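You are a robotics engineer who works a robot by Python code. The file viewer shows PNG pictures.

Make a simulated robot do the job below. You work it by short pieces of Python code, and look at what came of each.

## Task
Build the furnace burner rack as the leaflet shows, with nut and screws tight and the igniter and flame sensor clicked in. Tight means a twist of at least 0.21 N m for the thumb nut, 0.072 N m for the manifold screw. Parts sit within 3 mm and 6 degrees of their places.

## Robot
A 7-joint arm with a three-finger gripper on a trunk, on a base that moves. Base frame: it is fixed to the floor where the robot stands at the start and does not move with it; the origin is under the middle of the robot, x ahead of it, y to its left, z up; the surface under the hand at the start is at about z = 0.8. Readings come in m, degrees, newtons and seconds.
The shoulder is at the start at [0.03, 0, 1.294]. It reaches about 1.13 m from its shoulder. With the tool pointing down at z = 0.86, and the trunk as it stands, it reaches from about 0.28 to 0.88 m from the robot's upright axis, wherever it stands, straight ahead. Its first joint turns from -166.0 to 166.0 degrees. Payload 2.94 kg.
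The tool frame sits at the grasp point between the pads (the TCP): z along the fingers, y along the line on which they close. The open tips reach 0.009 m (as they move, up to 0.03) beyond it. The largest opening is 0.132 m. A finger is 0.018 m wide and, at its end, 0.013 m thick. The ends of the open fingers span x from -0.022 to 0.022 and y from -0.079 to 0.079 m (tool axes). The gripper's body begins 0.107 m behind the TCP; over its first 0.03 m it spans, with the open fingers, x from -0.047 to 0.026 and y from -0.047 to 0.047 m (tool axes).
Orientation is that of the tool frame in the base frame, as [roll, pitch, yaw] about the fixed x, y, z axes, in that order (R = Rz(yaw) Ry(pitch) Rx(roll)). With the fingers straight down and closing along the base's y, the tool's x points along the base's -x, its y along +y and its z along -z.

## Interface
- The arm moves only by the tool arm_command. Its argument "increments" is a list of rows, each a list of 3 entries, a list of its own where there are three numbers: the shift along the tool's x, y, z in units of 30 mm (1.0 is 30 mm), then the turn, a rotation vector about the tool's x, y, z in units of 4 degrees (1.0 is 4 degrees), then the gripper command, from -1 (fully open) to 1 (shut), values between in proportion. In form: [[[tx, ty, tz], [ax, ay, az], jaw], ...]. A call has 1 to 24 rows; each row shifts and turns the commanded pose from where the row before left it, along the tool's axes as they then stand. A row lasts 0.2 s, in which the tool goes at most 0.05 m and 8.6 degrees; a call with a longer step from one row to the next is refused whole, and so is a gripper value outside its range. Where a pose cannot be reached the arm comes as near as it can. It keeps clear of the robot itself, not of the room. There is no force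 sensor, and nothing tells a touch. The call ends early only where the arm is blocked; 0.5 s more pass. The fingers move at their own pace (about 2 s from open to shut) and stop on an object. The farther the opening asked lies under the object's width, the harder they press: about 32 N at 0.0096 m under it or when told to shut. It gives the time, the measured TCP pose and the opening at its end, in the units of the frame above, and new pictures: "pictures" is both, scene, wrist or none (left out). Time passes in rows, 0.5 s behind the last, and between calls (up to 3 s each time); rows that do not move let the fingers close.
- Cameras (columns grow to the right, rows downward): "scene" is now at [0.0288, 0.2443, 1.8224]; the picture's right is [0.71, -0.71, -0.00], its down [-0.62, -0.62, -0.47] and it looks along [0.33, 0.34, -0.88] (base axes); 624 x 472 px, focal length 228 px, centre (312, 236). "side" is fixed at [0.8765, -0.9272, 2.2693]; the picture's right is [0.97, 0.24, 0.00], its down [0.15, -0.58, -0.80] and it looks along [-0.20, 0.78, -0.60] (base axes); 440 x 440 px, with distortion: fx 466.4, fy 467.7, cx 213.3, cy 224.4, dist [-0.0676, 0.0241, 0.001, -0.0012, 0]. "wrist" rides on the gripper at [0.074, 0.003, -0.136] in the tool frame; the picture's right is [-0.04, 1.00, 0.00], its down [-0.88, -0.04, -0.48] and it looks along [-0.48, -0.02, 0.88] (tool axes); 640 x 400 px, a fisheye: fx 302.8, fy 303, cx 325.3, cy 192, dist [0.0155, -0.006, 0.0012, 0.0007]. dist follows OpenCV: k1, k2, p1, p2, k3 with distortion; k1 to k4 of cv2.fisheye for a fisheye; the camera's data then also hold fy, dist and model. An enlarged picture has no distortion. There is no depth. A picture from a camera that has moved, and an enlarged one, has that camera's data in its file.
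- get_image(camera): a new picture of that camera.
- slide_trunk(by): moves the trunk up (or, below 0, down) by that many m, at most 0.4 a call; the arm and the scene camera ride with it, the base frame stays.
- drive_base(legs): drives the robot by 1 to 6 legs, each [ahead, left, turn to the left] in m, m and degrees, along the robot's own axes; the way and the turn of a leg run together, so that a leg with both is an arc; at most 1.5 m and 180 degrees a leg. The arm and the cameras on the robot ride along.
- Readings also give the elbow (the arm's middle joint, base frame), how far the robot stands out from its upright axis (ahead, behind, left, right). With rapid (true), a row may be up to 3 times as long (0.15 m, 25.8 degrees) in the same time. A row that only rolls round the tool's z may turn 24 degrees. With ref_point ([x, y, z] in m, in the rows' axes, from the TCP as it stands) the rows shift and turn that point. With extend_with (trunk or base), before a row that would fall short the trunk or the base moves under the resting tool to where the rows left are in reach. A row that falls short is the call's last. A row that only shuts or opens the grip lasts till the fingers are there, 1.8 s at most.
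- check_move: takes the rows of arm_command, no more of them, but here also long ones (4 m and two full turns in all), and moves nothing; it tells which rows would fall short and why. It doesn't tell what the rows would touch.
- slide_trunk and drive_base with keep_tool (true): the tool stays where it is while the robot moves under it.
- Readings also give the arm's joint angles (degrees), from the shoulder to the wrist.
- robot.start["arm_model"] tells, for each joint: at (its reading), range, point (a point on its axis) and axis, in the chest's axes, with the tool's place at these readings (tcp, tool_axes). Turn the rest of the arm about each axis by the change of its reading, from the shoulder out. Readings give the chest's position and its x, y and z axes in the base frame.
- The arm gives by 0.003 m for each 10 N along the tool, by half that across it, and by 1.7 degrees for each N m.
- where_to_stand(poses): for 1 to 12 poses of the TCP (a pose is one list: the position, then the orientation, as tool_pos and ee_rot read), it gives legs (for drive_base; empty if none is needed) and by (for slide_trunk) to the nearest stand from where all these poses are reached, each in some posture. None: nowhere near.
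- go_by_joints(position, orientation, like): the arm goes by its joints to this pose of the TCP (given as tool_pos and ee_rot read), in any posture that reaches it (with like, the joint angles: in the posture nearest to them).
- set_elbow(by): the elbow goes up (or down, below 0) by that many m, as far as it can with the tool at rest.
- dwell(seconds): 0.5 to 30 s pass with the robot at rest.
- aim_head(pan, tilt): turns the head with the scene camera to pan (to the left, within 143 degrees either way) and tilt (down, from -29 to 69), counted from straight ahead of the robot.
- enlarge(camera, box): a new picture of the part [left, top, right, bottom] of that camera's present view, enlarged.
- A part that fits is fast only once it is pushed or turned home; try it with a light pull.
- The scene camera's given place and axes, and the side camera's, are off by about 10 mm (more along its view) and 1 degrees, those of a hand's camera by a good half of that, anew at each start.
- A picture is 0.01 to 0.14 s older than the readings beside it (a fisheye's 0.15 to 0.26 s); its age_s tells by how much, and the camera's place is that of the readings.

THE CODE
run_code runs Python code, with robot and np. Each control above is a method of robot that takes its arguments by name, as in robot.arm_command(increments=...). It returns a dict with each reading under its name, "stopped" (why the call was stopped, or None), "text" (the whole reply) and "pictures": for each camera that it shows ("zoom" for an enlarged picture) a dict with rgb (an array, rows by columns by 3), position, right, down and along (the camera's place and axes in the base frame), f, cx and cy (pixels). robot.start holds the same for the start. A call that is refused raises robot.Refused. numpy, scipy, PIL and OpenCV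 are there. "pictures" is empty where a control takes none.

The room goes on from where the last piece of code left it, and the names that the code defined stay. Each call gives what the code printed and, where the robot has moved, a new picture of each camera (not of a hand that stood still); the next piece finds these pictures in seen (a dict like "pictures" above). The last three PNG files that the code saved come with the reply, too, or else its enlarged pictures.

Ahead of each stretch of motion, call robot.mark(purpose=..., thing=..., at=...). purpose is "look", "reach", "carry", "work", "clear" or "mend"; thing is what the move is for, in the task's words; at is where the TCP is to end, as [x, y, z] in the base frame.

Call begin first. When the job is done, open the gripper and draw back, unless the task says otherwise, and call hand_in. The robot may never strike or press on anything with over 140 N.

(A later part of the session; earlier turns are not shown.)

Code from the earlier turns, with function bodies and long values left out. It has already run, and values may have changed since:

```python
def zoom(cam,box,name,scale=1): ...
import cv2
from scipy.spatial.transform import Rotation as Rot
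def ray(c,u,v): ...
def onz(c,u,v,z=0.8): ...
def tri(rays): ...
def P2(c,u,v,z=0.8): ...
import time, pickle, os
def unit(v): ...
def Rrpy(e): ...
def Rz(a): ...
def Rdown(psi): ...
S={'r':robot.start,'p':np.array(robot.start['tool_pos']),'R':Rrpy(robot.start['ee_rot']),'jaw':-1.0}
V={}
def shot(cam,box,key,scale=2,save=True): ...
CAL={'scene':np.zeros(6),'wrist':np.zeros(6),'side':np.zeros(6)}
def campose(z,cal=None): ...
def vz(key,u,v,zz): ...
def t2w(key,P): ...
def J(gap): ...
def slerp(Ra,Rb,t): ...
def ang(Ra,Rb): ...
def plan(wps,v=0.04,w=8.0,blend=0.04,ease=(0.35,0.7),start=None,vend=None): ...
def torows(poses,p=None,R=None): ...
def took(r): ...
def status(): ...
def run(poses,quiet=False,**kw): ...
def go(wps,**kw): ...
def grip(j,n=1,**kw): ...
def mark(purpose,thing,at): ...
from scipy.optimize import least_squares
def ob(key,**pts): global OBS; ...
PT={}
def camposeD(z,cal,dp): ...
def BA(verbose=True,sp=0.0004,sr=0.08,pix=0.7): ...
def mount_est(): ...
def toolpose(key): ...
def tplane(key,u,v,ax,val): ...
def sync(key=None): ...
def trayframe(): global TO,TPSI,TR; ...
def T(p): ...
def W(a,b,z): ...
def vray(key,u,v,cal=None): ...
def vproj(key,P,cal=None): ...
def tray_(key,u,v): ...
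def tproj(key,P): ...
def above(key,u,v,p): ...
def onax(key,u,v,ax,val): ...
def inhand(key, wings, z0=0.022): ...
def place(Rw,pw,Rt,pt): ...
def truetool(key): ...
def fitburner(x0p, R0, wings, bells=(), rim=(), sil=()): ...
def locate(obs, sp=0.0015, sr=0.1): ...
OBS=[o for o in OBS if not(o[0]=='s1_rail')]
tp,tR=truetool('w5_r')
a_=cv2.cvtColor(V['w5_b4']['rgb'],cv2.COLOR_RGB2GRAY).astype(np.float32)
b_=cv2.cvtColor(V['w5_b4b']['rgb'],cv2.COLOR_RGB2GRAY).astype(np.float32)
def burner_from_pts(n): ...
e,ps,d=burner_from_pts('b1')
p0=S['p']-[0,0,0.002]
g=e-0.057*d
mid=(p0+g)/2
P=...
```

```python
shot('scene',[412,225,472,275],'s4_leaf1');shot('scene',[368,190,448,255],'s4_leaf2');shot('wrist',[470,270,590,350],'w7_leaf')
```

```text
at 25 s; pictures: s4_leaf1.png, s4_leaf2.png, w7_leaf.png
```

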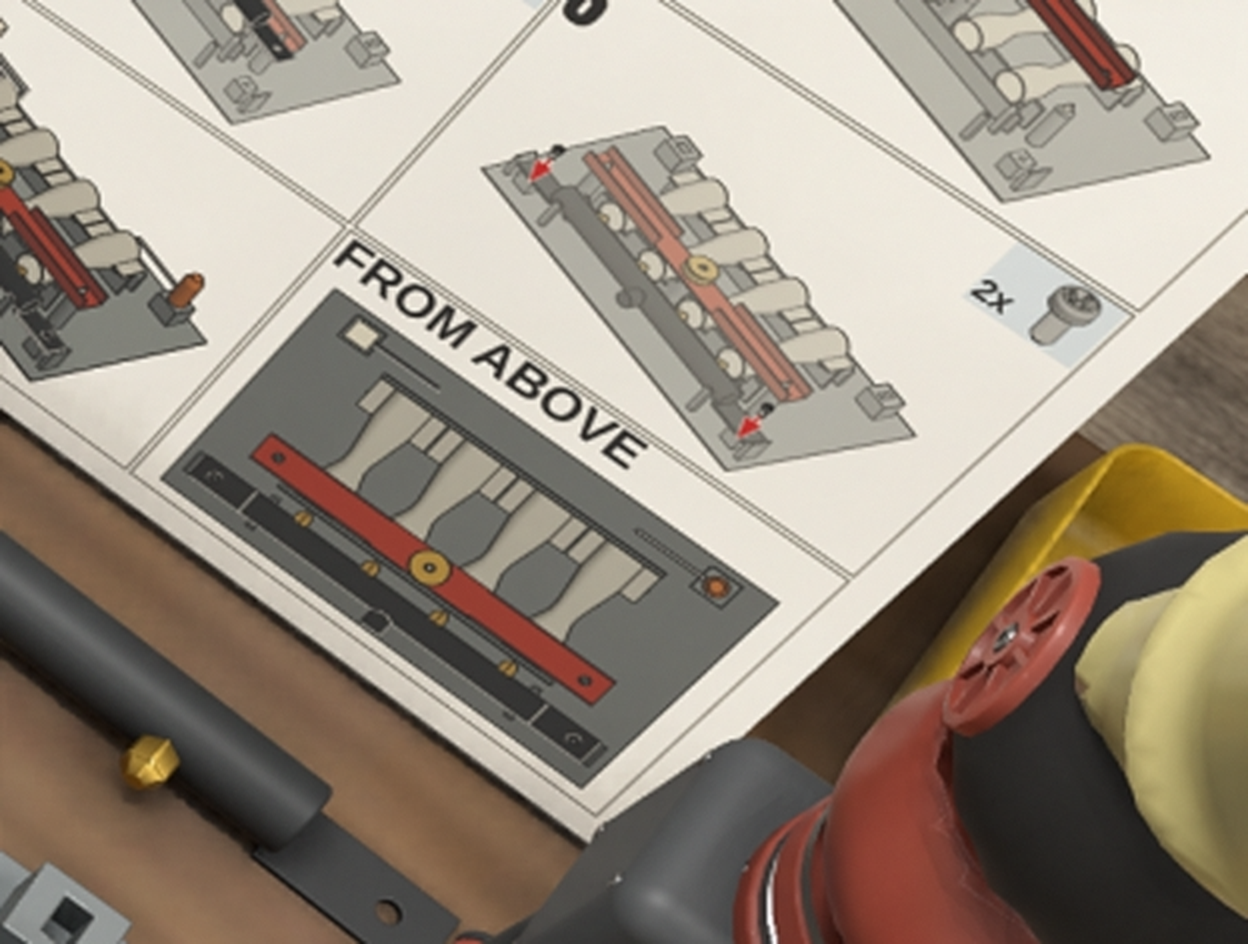

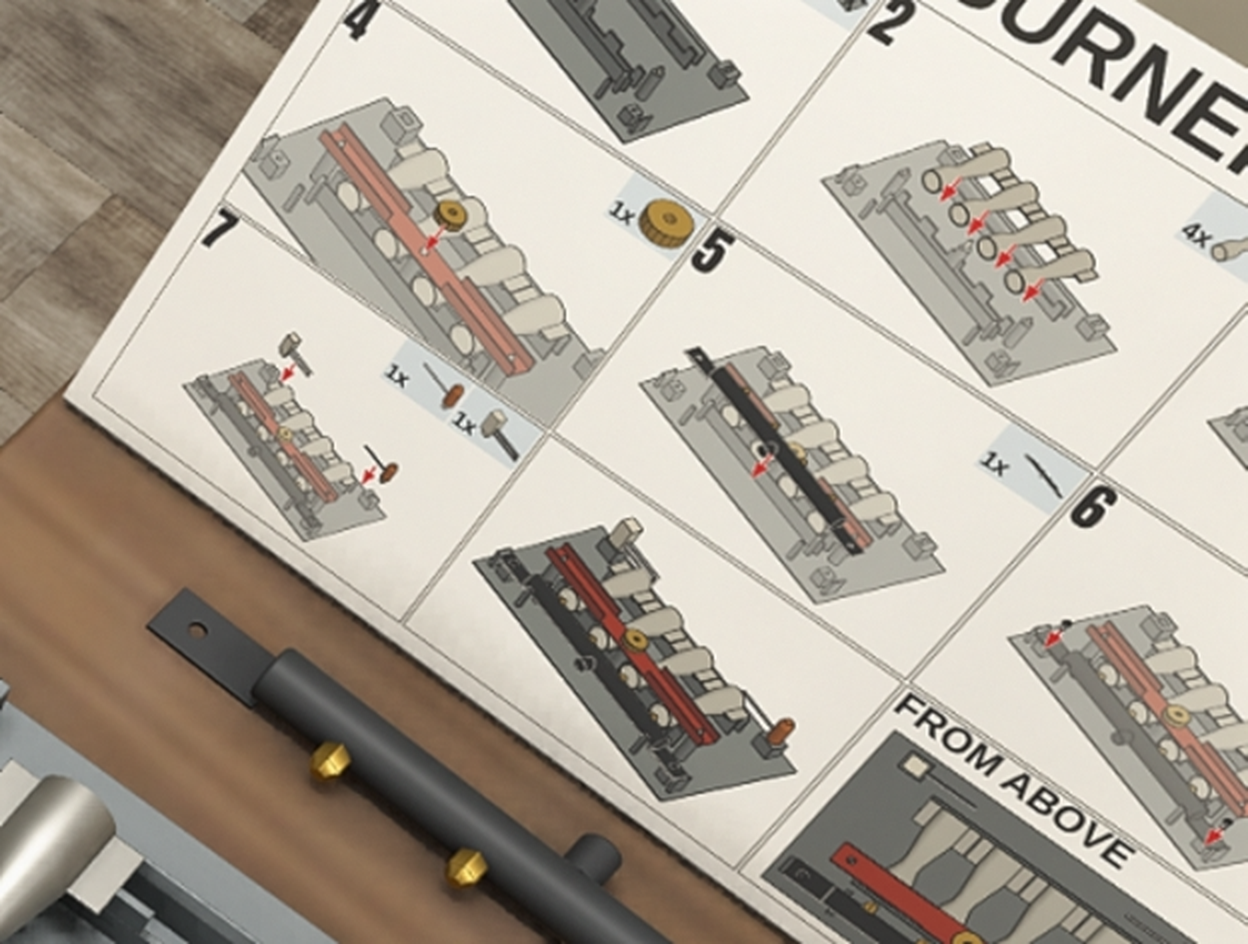

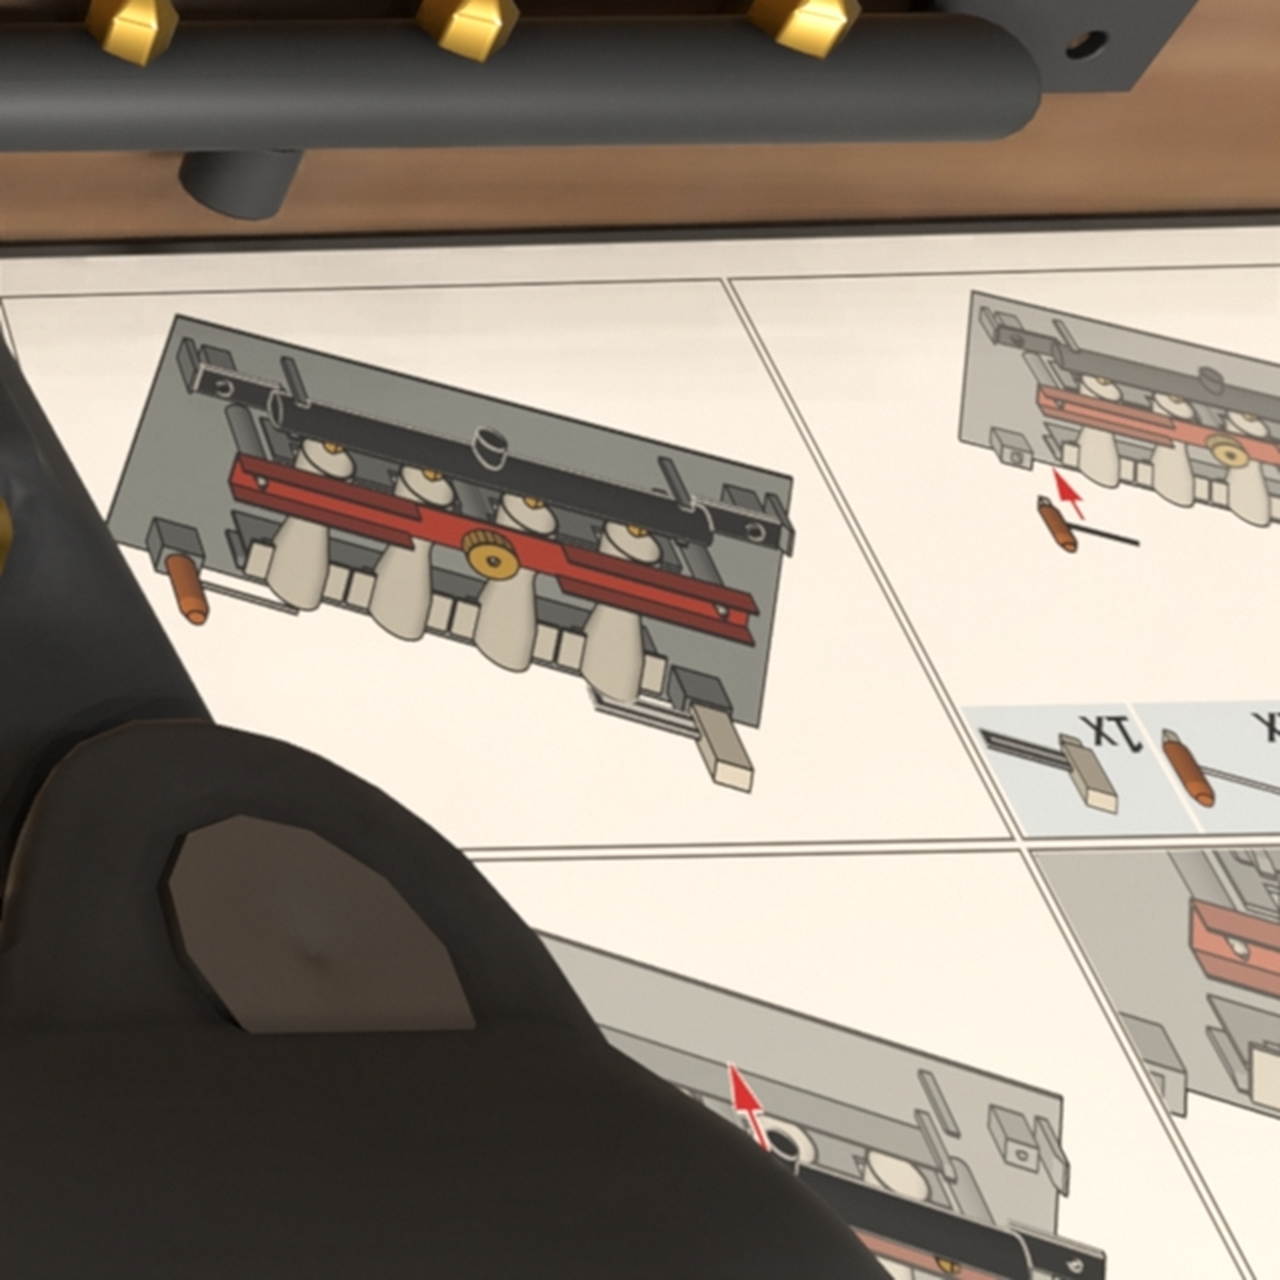

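```python
ob('w7_t',FR=(199,606),holeR=(316,704),pinR=(455,879),stud=(1058,825),tD=(497,1148),sockL=(1044,1193))
OBS=[o for o in OBS if not(o[0]=='w7_t' and o[1]=='tD')]
ob('w7_scr',scr1=(932,708),scr2=(469,717))
ob('w7_sd',sdTip=(1019,1243))
ob('w7_leaf',manL=(1086,45))
ob('w5_r',stud=(258,937),pinR=(925,911),holeR=(759,951),tA=(209,440),tB=(354,438),tC=(540,436),tD=(687,434),fA=(396,837),fB=(514,835))
ob('w5_b4',sockL2=(177,30),sockL3=(209,265),tE=(989,486))
MOUNT=mount_est()
t0=time.time();out=BA(sp=0.0008,verbose=False);trayframe();print(time.time()-t0,CAL['wrist'][:3]*1e3,np.degrees(CAL['wrist'][3:]),TO,TPSI,PT['FL'][2])
def offs(key):
    tp,tR=truetool(key);print('true-cmd',(tp-S['p'])*1e3,np.degrees(Rot.from_matrix(tR@S['R'].T).as_rotvec()));return tp,tR
def vsync(key):
    tp,tR=offs(key);S['p'],S['R']=tp,tR
offs('w7_b1')
e,ps,d=burner_from_pts('b1');print(e,ps,T(e))
bell=(vz('w7_b1',513,349,e[2])+vz('w7_b1',735,341,e[2]))/2;dd=e-bell;print(np.linalg.norm(dd),np.degrees(np.arctan2(dd[1],dd[0])))
```

```text
9.133985996246338 [-1.2984 -3.775   1.5638] [-0.2545  0.3103 -0.3399] [0.2641 0.8315 0.    ] 25.006655462653594 0.7977827987822825
true-cmd [ 1.3729  1.1635 -1.1103] [-0.0286 -0.1306  0.0616]
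[0.4861 0.676  0.8117] 22.97104764048506 [ 0.1354 -0.2347  0.8117]
0.10959259838549404 22.8785674736236
at 25 s; pictures: none, as the robot has not moved
```

```python
S['p']=S['p']+[0.0014,0.0012,0]
def pick_burner(e,ps,tag):
    d=np.array([np.cos(np.radians(ps)),np.sin(np.radians(ps)),0]);g=e-0.0575*d;g[2]=0.8335
    P=plan([(g+[0,0,0.025],Rdown(ps),None),(g,None,J(0.040))],v=0.018,blend=0.01)
    run(P+[(g,Rdown(ps),J(0.015))]*2)
    return g
def carry_burner(b,tag):
    pT=W(0.0413-0.003,b,0.8283+0.023)
    mark('carry','burner',pT)
    p0=S['p'].copy()
    P=plan([(np.r_[p0[:2],0.905],None,None),(np.r_[pT[:2],0.915],Rdown(TPSI),None),(pT+[0,0,0.03],None,None)],v=0.04,blend=0.035)
    run(P+[P[-1]]*2)
    shot('wrist',[230,20,420,260],tag+'_b');shot('wrist',[40,0,260,220],tag+'_l');shot('scene',[335,235,415,300],tag+'_s')
pick_burner(e,22.9,'w8')
carry_burner(0.028,'w8')
```

```text
7 rows
t 27.0 pos [0.4329, 0.6509, 0.833] rot [-179.9, -0.1, -157.1] gap 0.0233 j [-8.5, 38.6, 37.7, 84.4, -0.3, 19.0, 7.0] stop None
  meas-cmd mm [-0.2029 -2.7753 -0.5   ] deg [-0.131   0.0532  0.0001] base [-0.0706, 0.3687, 20.9] chest z 1.2938
13 rows
t 29.8 pos [0.2866, 0.8707, 0.8814] rot [179.8, 0.0, -155.1] gap 0.0233 j [-34.8, 37.2, 34.3, 81.7, 0.5, 26.4, 30.5] stop None
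  meas-cmd mm [-0.4178 -2.3422  0.1   ] deg [ 0.1813  0.0844 -0.1067] base [-0.0706, 0.3686, 20.9] chest z 1.2929
at 30 s; pictures: scene, wrist, side, w8_b.png, w8_l.png, w8_s.png
```

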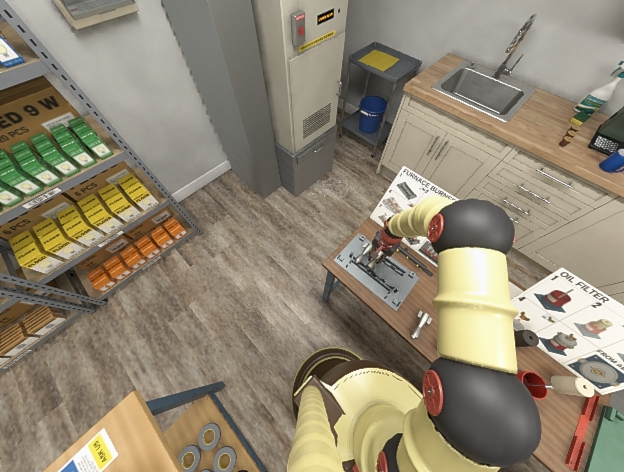

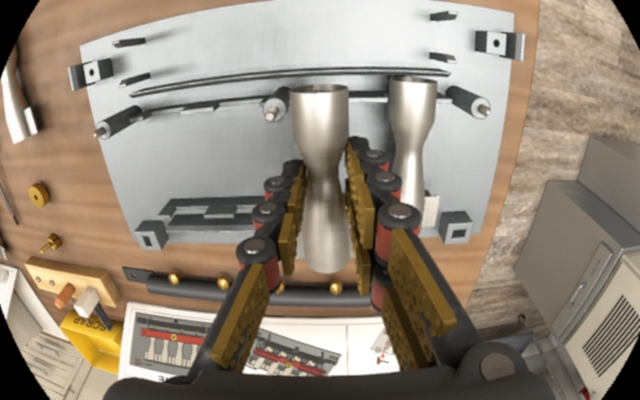

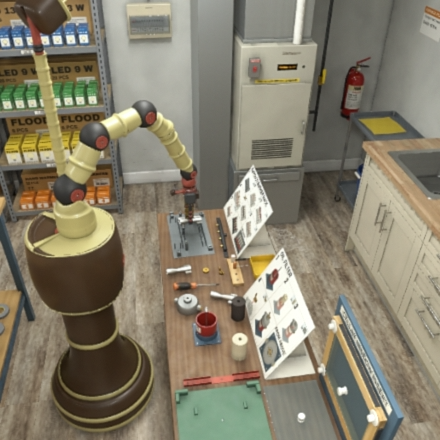

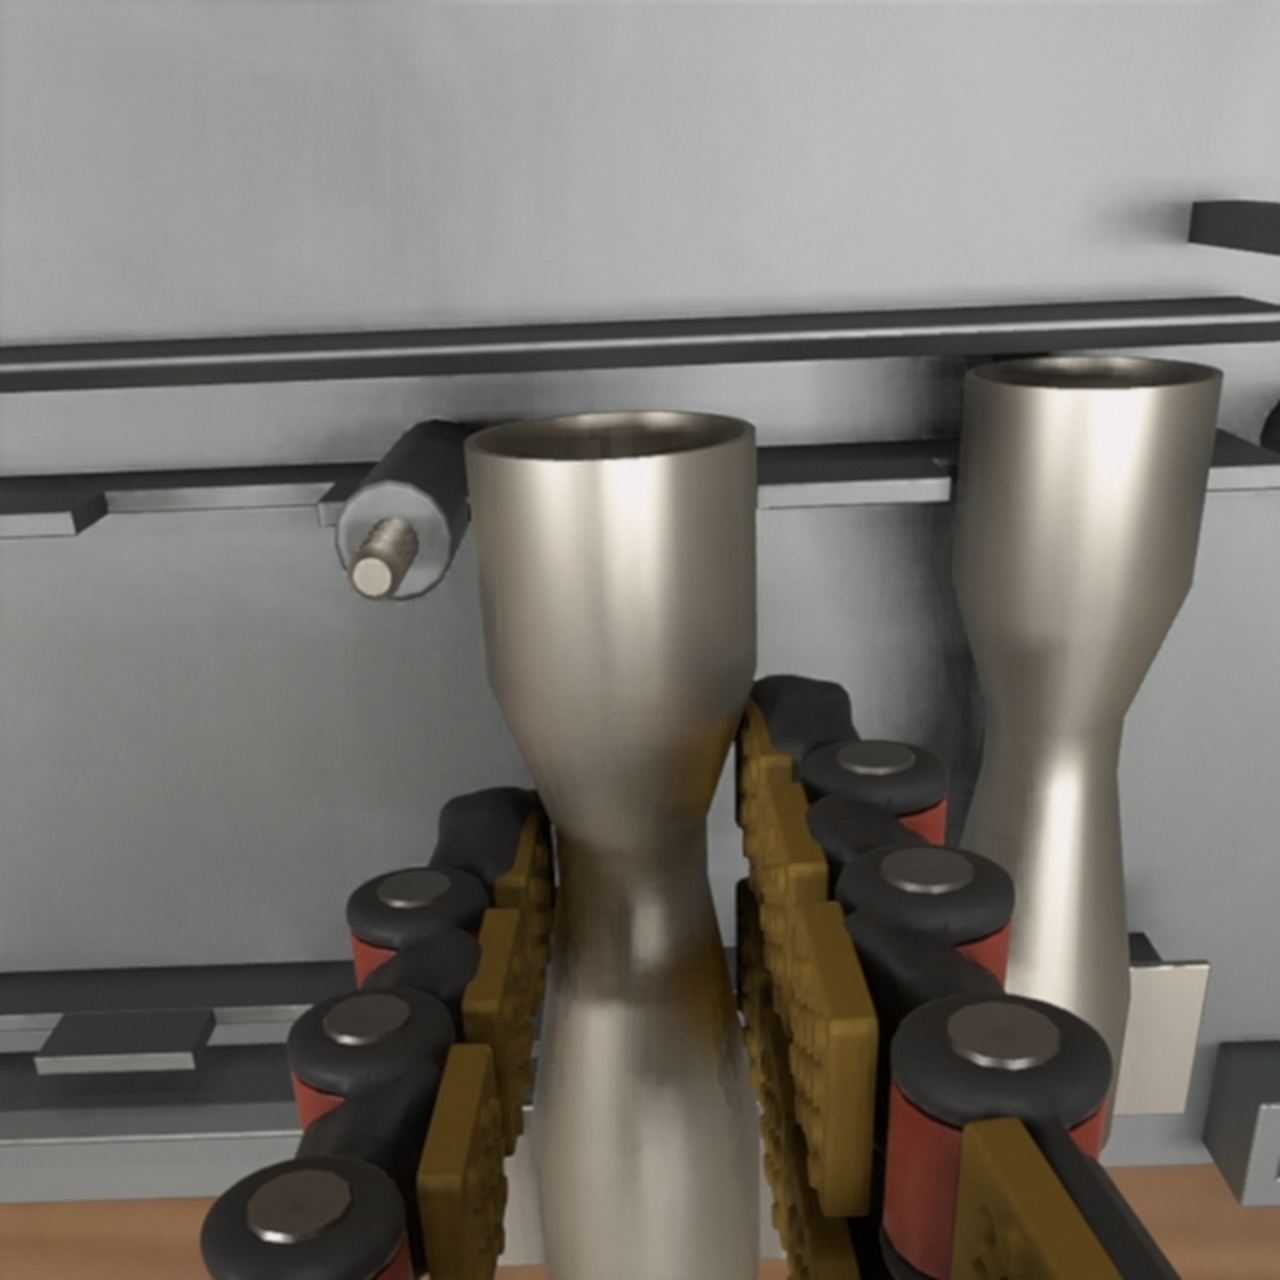

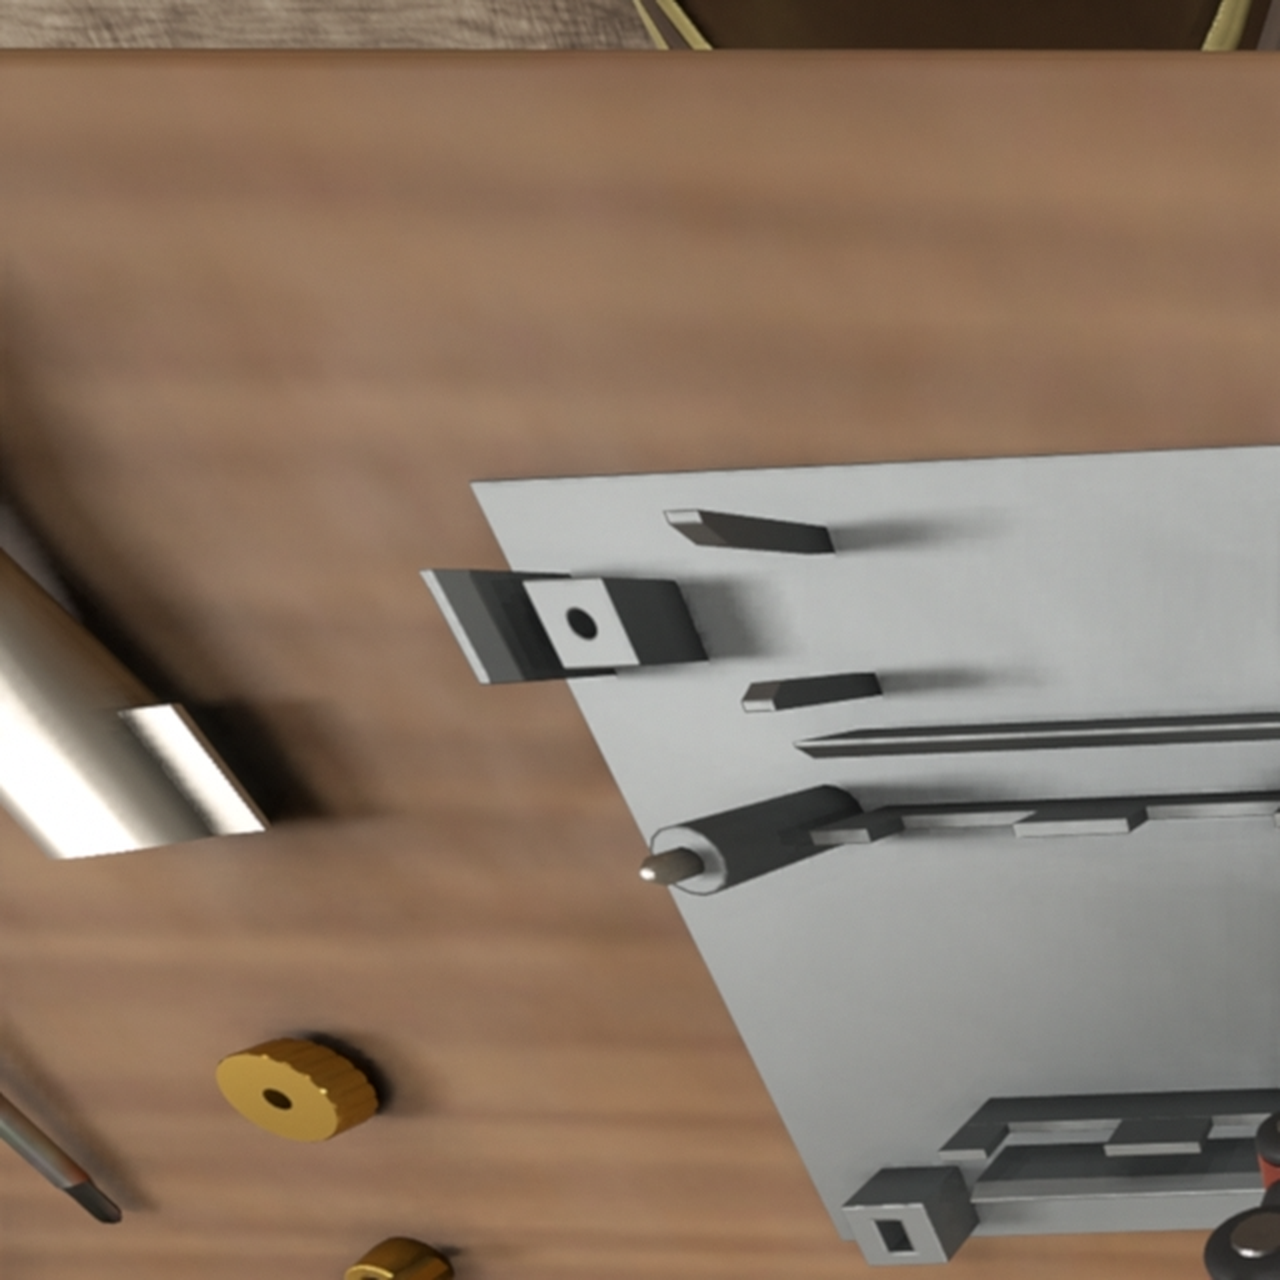

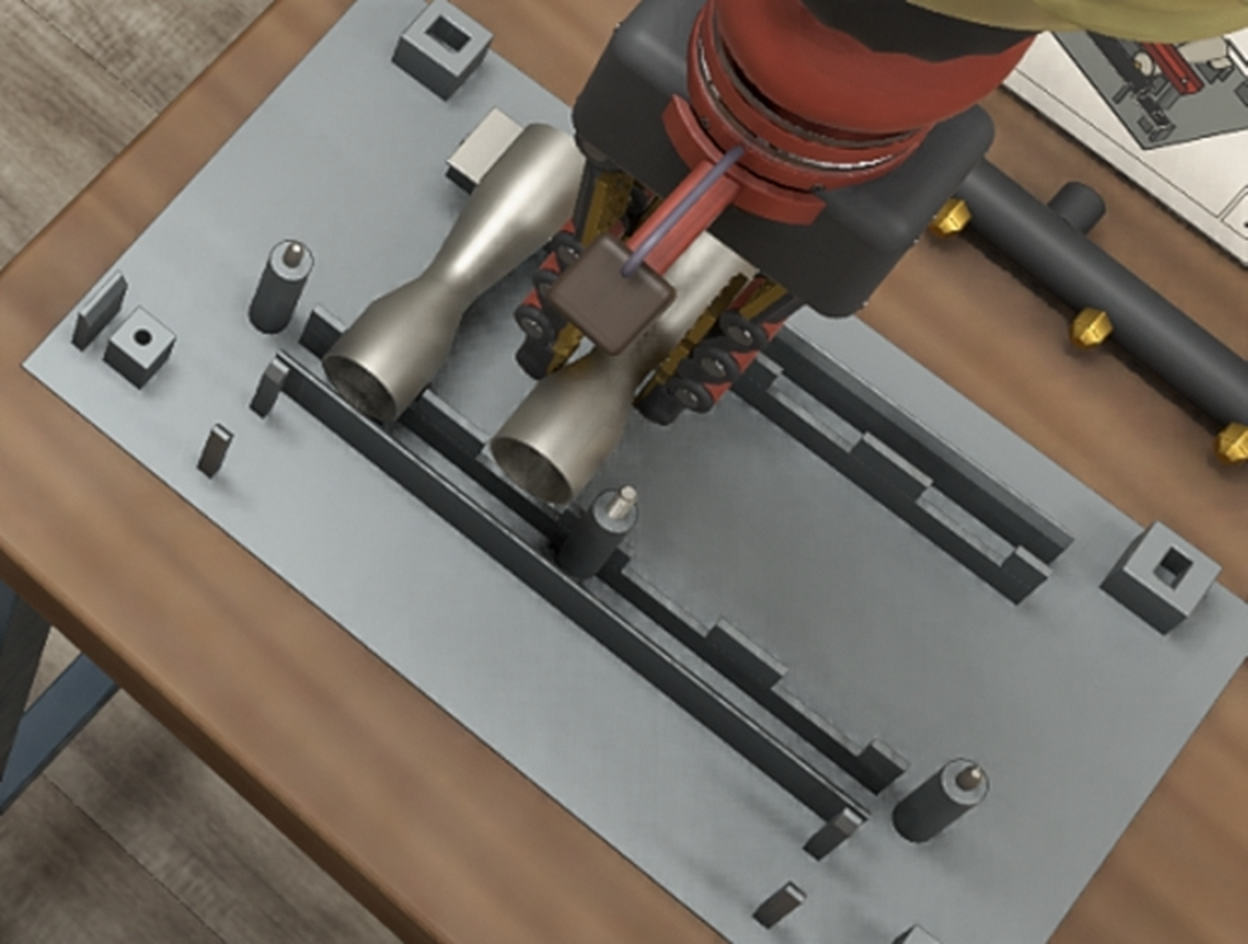

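```python
ob('w8_b',stud=(372,577),fA=(74,532),tC=(197,1053),tD=(42,1056))
ob('w8_l',FR=(471,483),holeR=(582,623),pinR=(645,874),nut=(277,1099),sdTip=(120,1219))
ob('w8_s',FL=(21,365),holeL=(143,337),stud=(628,492),pinR=(975,772),pinL=(296,247),sockL=(446,34))
def loc_pose(key,**kw):
    z=V[key];locate([(k,n,u,v) for k,n,u,v in OBS if V[k]['cam']==z['cam'] and V[k]['pose_id']==z['pose_id'] and n in PT],**kw)
loc_pose('w8_b');loc_pose('w8_s');offs('w8_b')
def fitburner2(x0p,R0,bells=(),sil=(),wingend=()):
    def f(x):
        R=Rot.from_rotvec(x[3:]).as_matrix()@R0;p=x[:3];E=[]
        for key,u,v in bells: E+=list((vproj(key,p+R@np.array([-0.055,0,0]))-(u,v))/1.5)
        for key,u,v in sil:
            o,d=vray(key,u,v);n=unit(np.cross(d,R[:,0]));E.append((abs((p-o)@n)-0.0147)/0.0002)
        for key,u,v in wingend:
            o,d=vray(key,u,v);q=o+d*((p-o)@R[:,2])/(d@R[:,2]);E.append(((q-p)@R[:,0]-0.055)/0.0004)
        return np.r_[E,x[3:]@R0[:,0]/0.01,x[3:]@R0[:,1]/0.03]
    s=least_squares(f,np.r_[x0p,0,0,0],x_scale=1e-2);R=Rot.from_rotvec(s.x[3:]).as_matrix()@R0
    print('resid',np.round(s.fun,1));print('burner',T(s.x[:3]),np.degrees(Rot.from_matrix(TR.T@R@Rdown(180).T).as_rotvec()));return s.x[:3],R
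pb,Rbw=fitburner2(W(.0413,.028,.86),Rdown(TPSI+180),[('w8_b',610,437),('w8_s',532,471)],[('w8_b',466,450),('w8_b',756,436),('w8_b',540,1180),('w8_b',760,1200)],[('w8_b',525,1262),('w8_b',770,1258)])
tp,tR=truetool('w8_b');print(tR.T@(pb-tp))
```

```text
locate [ 0.0769  0.2578 -1.5326] [-0.0145 -0.0306  0.1067] resid [  3.1   0.2  -0.4 -11.1  -2.5  -0.6  -4.1   1.3  -1.    0.1   0.8   0.4   1.3   0.9   1.1  -0.    0.1   1. ]
locate [ 0.1775  0.1324 -0.1286] [-0.0069 -0.0153 -0.0255] resid [ 0.5 -0.3 -0.9 -0.2 -0.8  0.1  0.4 -0.3 -0.   0.3  0.7  0.6]
true-cmd [-0.1021 -0.751  -1.1743] [ 0.1464  0.1002 -0.0364]
resid [ 0.2 -0.3 -0.2 -1.2  0.4  0.9  0.1  0.3 -1.   0.9  0.7 -0.2]
burner [0.0415 0.0264 0.8592] [0.4144 0.3125 0.525 ]
[-0.0036 -0.001   0.0209]
at 30 s; pictures: none, as the robot has not moved
```

```python
ob('w8_b',fA=(72,512))
shot('wrist',[380,0,560,180],'w8_r');shot('wrist',[150,180,260,250],'w8_t')
MOUNT=mount_est();out=BA(sp=0.0008);trayframe();print(TO,TPSI)
for n in ['FL','FR','BL','BR','holeL','holeR','pinL','pinR','stud','sockL','tA','tB','tC','tD','tE','fA','fB']: print(n,T(PT[n]),out[n][1])
```

```text
s0_3 rms 0.42 []
s0_4 rms 0.33 []
s0_5 rms 0.41 []
s0_7 rms 0.14 []
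s1_parts rms 0.39 []
s1_parts2 rms 0.25 []
s1_tray rms 0.48 []
s2_tray rms 0.37 []
w0_b4 rms 0.29 []
w0_bar1 rms 0.16 []
w0_bar2 rms 0.08 []
w0_blue rms 0.32 []
w1_b4 rms 0.14 []
w1_bar rms 0.15 []
w1_blue rms 0.21 []
w2_bar rms 0.10 []
w2_blue rms 0.21 []
w3_b3 rms 0.37 []
w3_block rms 0.45 []
w3_nut rms 0.26 []
w3_t1 rms 0.34 []
w3_t2 rms 0.25 []
w3_t3 rms 0.72 [('sockL1', [-3.9, 1.9]), ('sockL3', [3.2, -2.1])]
w4_b4 rms 0.44 []
w4_l rms 0.25 []
w4_r rms 0.39 []
w4_sockR rms 0.21 []
w5_b4 rms 0.35 []
w5_r rms 0.30 []
w7_b1 rms 0.24 []
w7_leaf rms 0.47 []
w7_scr rms 0.30 []
w7_sd rms 0.56 []
w7_t rms 0.48 []
w8_b rms 1.17 [('stud', [2.9, -1.0]), ('tD', [-5.0, 0.8])]
w8_l rms 0.40 []
w8_s rms 0.30 []
wrist [-1.3227 -3.9948  1.6857] [-0.3111  0.318  -0.3634] +- [0.334  0.3929 0.7577] [0.0636 0.0556 0.0639]
scene [-5.6391 -5.8622 14.1095] [-0.0548 -0.0362 -1.0657] +- [1.3488 1.8619 1.246 ] [0.0966 0.0805 0.0776]
side [-0. -0. -0.] [ 0. -0. -0.] +- [ 8.  8. 15.] [0.9 0.9 0.9]
('scene', 0) [-0.0848  0.2804  0.0316] [-0.0034  0.013   0.0293]
('scene', 4) [ 0.1673 -0.1053 -0.0678] [ 0.006  -0.004  -0.0122]
('scene', 5) [-0.0732 -0.0584  0.0293] [0.006  0.0042 0.0071]
('scene', 11) [0.0635 0.0181 0.0012] [-0.0059 -0.0138 -0.0172]
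('wrist', 0) [-0.1199 -0.744   0.3086] [-0.0206 -0.0068 -0.023 ]
('wrist', 1) [ 0.1502  1.5661 -1.1396] [ 0.0135 -0.0296  0.0531]
('wrist', 2) [-0.2601 -0.1346  0.0331] [-0.0062 -0.0038  0.002 ]
('wrist', 4) [ 0.4019 -1.2398  0.1825] [-0.0221  0.0192 -0.1049]
('wrist', 5) [-0.7833  0.1987  1.3008] [-0.0393 -0.0051  0.0276]
('wrist', 6) [ 0.4179 -0.5     1.4275] [-0.0655  0.0059 -0.0119]
('wrist', 9) [-0.0462  1.7674 -1.2642] [-0.0368  0.0245  0.0054]
('wrist', 11) [ 0.1354  0.2758 -0.9764] [-0.0032 -0.0138  0.0609]
[0.2641 0.8312 0.    ] 25.01251830979167
FL [-0.0684  0.1745  0.7978] [0.585  0.6452 0.9703]
FR [-0.0683 -0.1748  0.7979] [0.4085 0.4258 0.9526]
BL [0.1306 0.1747 0.7979] [0.5811 0.6502 0.9783]
BR [ 0.1306 -0.1742  0.7979] [0.4926 0.4824 0.9684]
holeL [-0.0418  0.1481  0.8169] [0.5552 0.6215 0.9613]
holeR [-0.042  -0.1481  0.8169] [0.3946 0.419  0.9378]
pinL [-0.      0.1249  0.8535] [0.5256 0.5918 0.941 ]
pinR [-0.     -0.1252  0.8535] [0.3847 0.4115 0.9156]
stud [0.     0.0001 0.8594] [0.4116 0.4335 0.9075]
sockL [0.1141 0.1402 0.818 ] [0.5311 0.5847 0.9964]
tA [0.0806 0.0123 0.8261] [0.4372 0.4591 0.9402]
tB [ 0.0808 -0.0123  0.826 ] [0.4322 0.4589 0.9381]
tC [ 0.0808 -0.0435  0.8261] [0.4231 0.4445 0.9319]
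tD [ 0.0808 -0.0681  0.826 ] [0.4191 0.4459 0.9311]
tE [0.0806 0.0437 0.826 ] [0.4525 0.4695 0.9401]
fA [-0.0013 -0.0437  0.8263] [0.405  0.4269 0.9296]
fB [-0.0013 -0.0684  0.8262] [0.4029 0.4308 0.9307]
at 30 s; pictures: w8_r.png, w8_t.png
```

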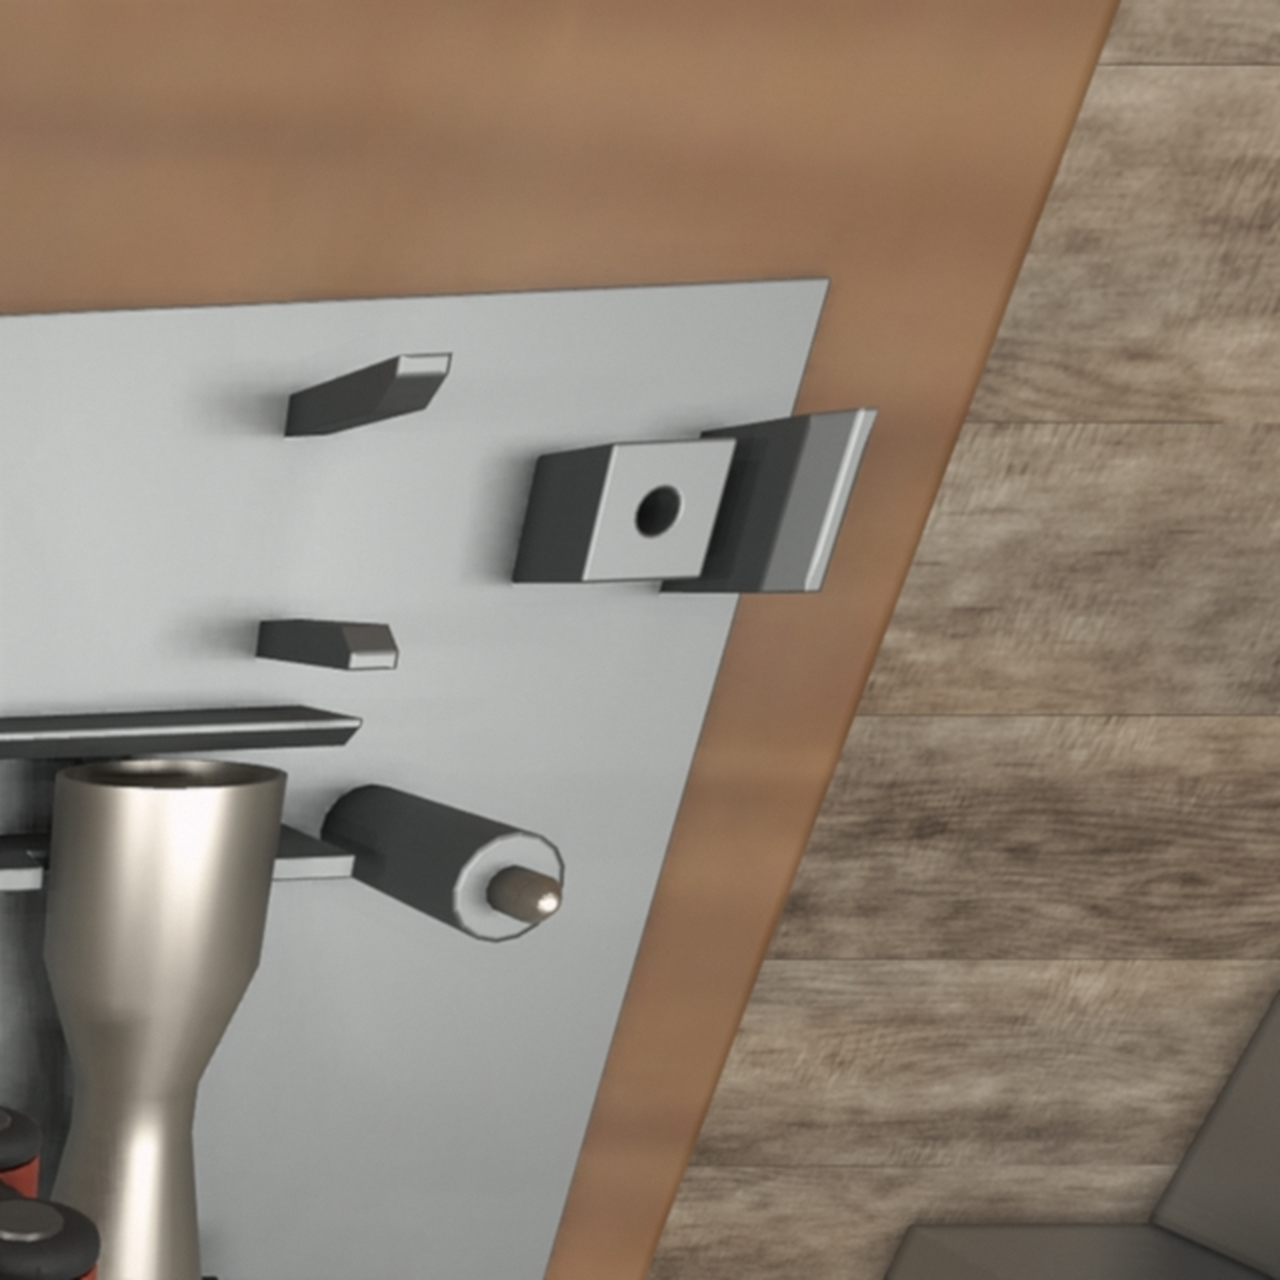

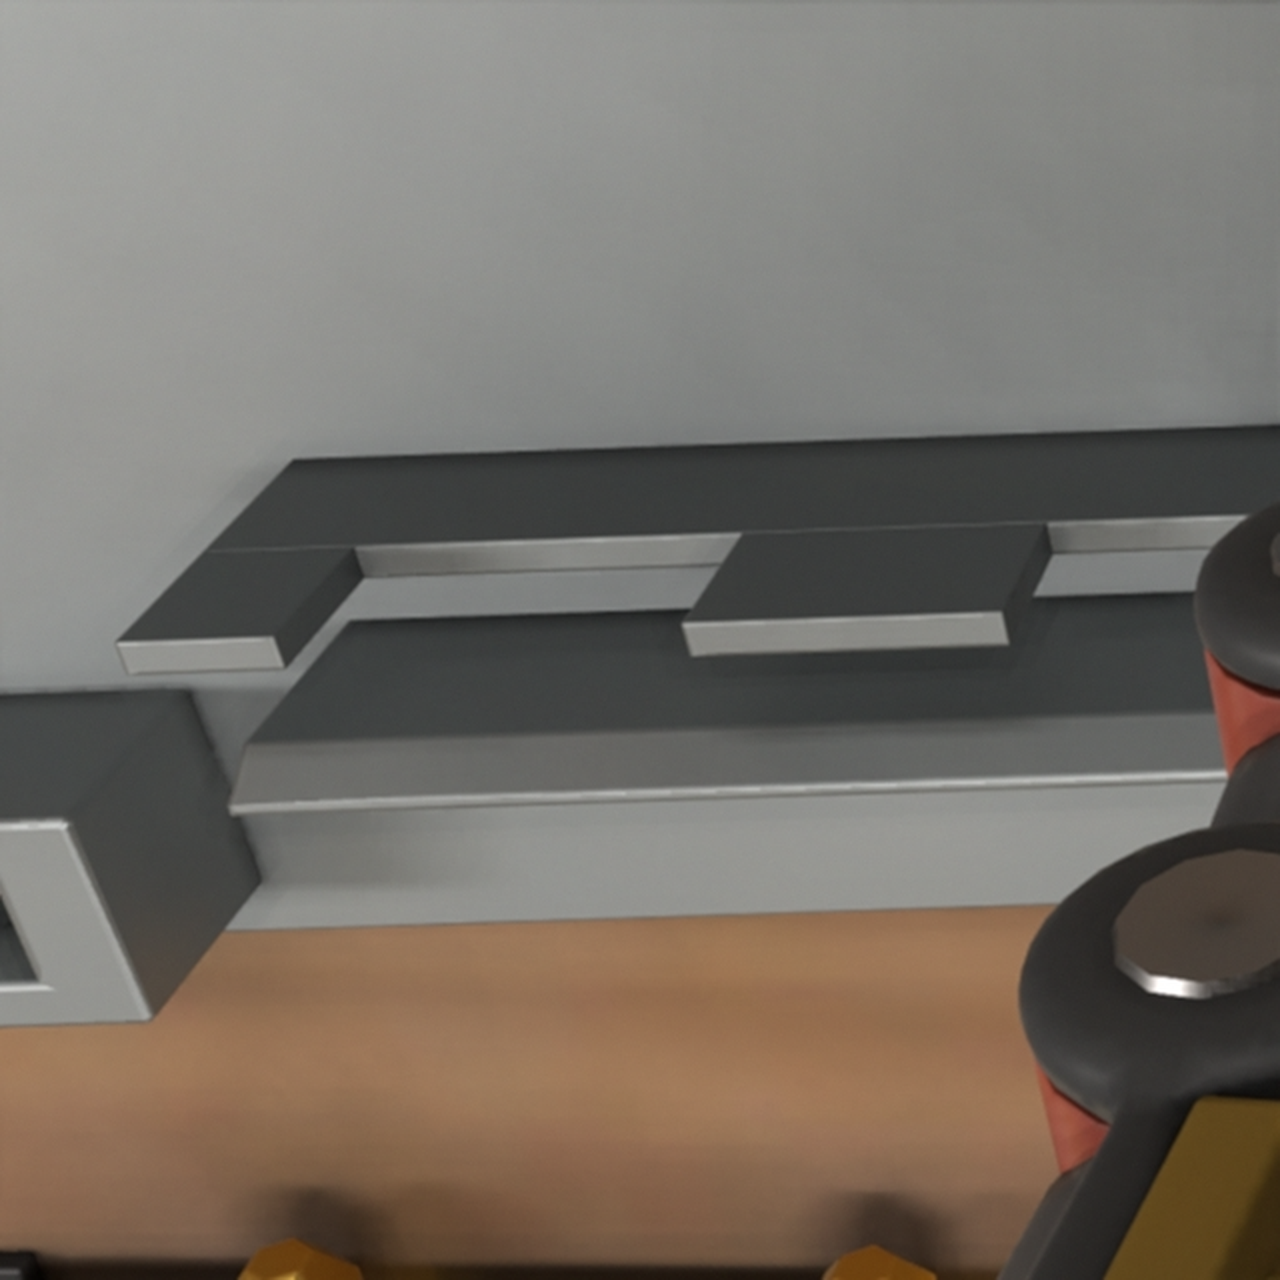

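```python
OBS=[o for o in OBS if not(o[0]=='w8_b' and o[1] in('tC','tD'))]
ob('w8_t',tD=(682,623),tC=(1003,611));ob('w8_r',FL=(829,279),holeL=(658,511),pinL=(548,902))
loc_pose('w8_b');offs('w8_b')
pb,Rbw=fitburner2(W(.0413,.028,.86),Rdown(TPSI+180),[('w8_b',610,437),('w8_s',532,471)],[('w8_b',466,450),('w8_b',756,436),('w8_b',540,1180),('w8_b',760,1200)],[('w8_b',525,1262),('w8_b',770,1258)])
def seat_burner(pb,Rbw,b):
    yaw=np.degrees(Rot.from_matrix(Rbw@Rdown(TPSI+180).T).as_rotvec())[2]
    p1=S['p']+W(0.0412,b,0.8278)-pb;R1=Rz(-yaw)@S['R']
    P=plan([(p1+[0,0,0.02],R1,None),(p1,None,None)],v=0.009,blend=0.005)
    run(P+[P[-1]]*2)
seat_burner(pb,Rbw,0.028)
shot('wrist',[230,20,420,260],'w9_b');shot('scene',[335,235,415,300],'w9_s')
```

```text
locate [ 0.3338  0.891  -1.1296] [-0.1066  0.0526  0.0424] resid [-0.2 -1.2 -1.   0.2 -0.4  0.1 -0.4  0.1  0.3 -0.1  0.2  0.8 -1.3  0.1  1.  -0.8  0.4  0.1 -0.4  0.1 -0.   0.6  0.5  1.2]
true-cmd [-0.0287 -0.5466 -0.9466] [ 0.0566  0.178  -0.0968]
resid [ 0.  -0.3 -0.8 -2.   0.5  1.3  0.2  0.3 -1.   0.9  0.7 -0.1]
burner [0.0418 0.0268 0.859 ] [0.4046 0.1295 0.4993]
8 rows
t 31.5 pos [0.2851, 0.873, 0.85] rot [179.9, 0.0, -155.6] gap 0.0233 j [-34.9, 40.8, 34.8, 79.3, 0.3, 24.8, 31.3] stop None
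  meas-cmd mm [-0.8343 -0.8328 -0.1259] deg [ 0.091   0.0414 -0.1074] base [-0.0706, 0.3686, 20.9] chest z 1.2929
at 32 s; pictures: scene, wrist, side, w9_b.png, w9_s.png
```

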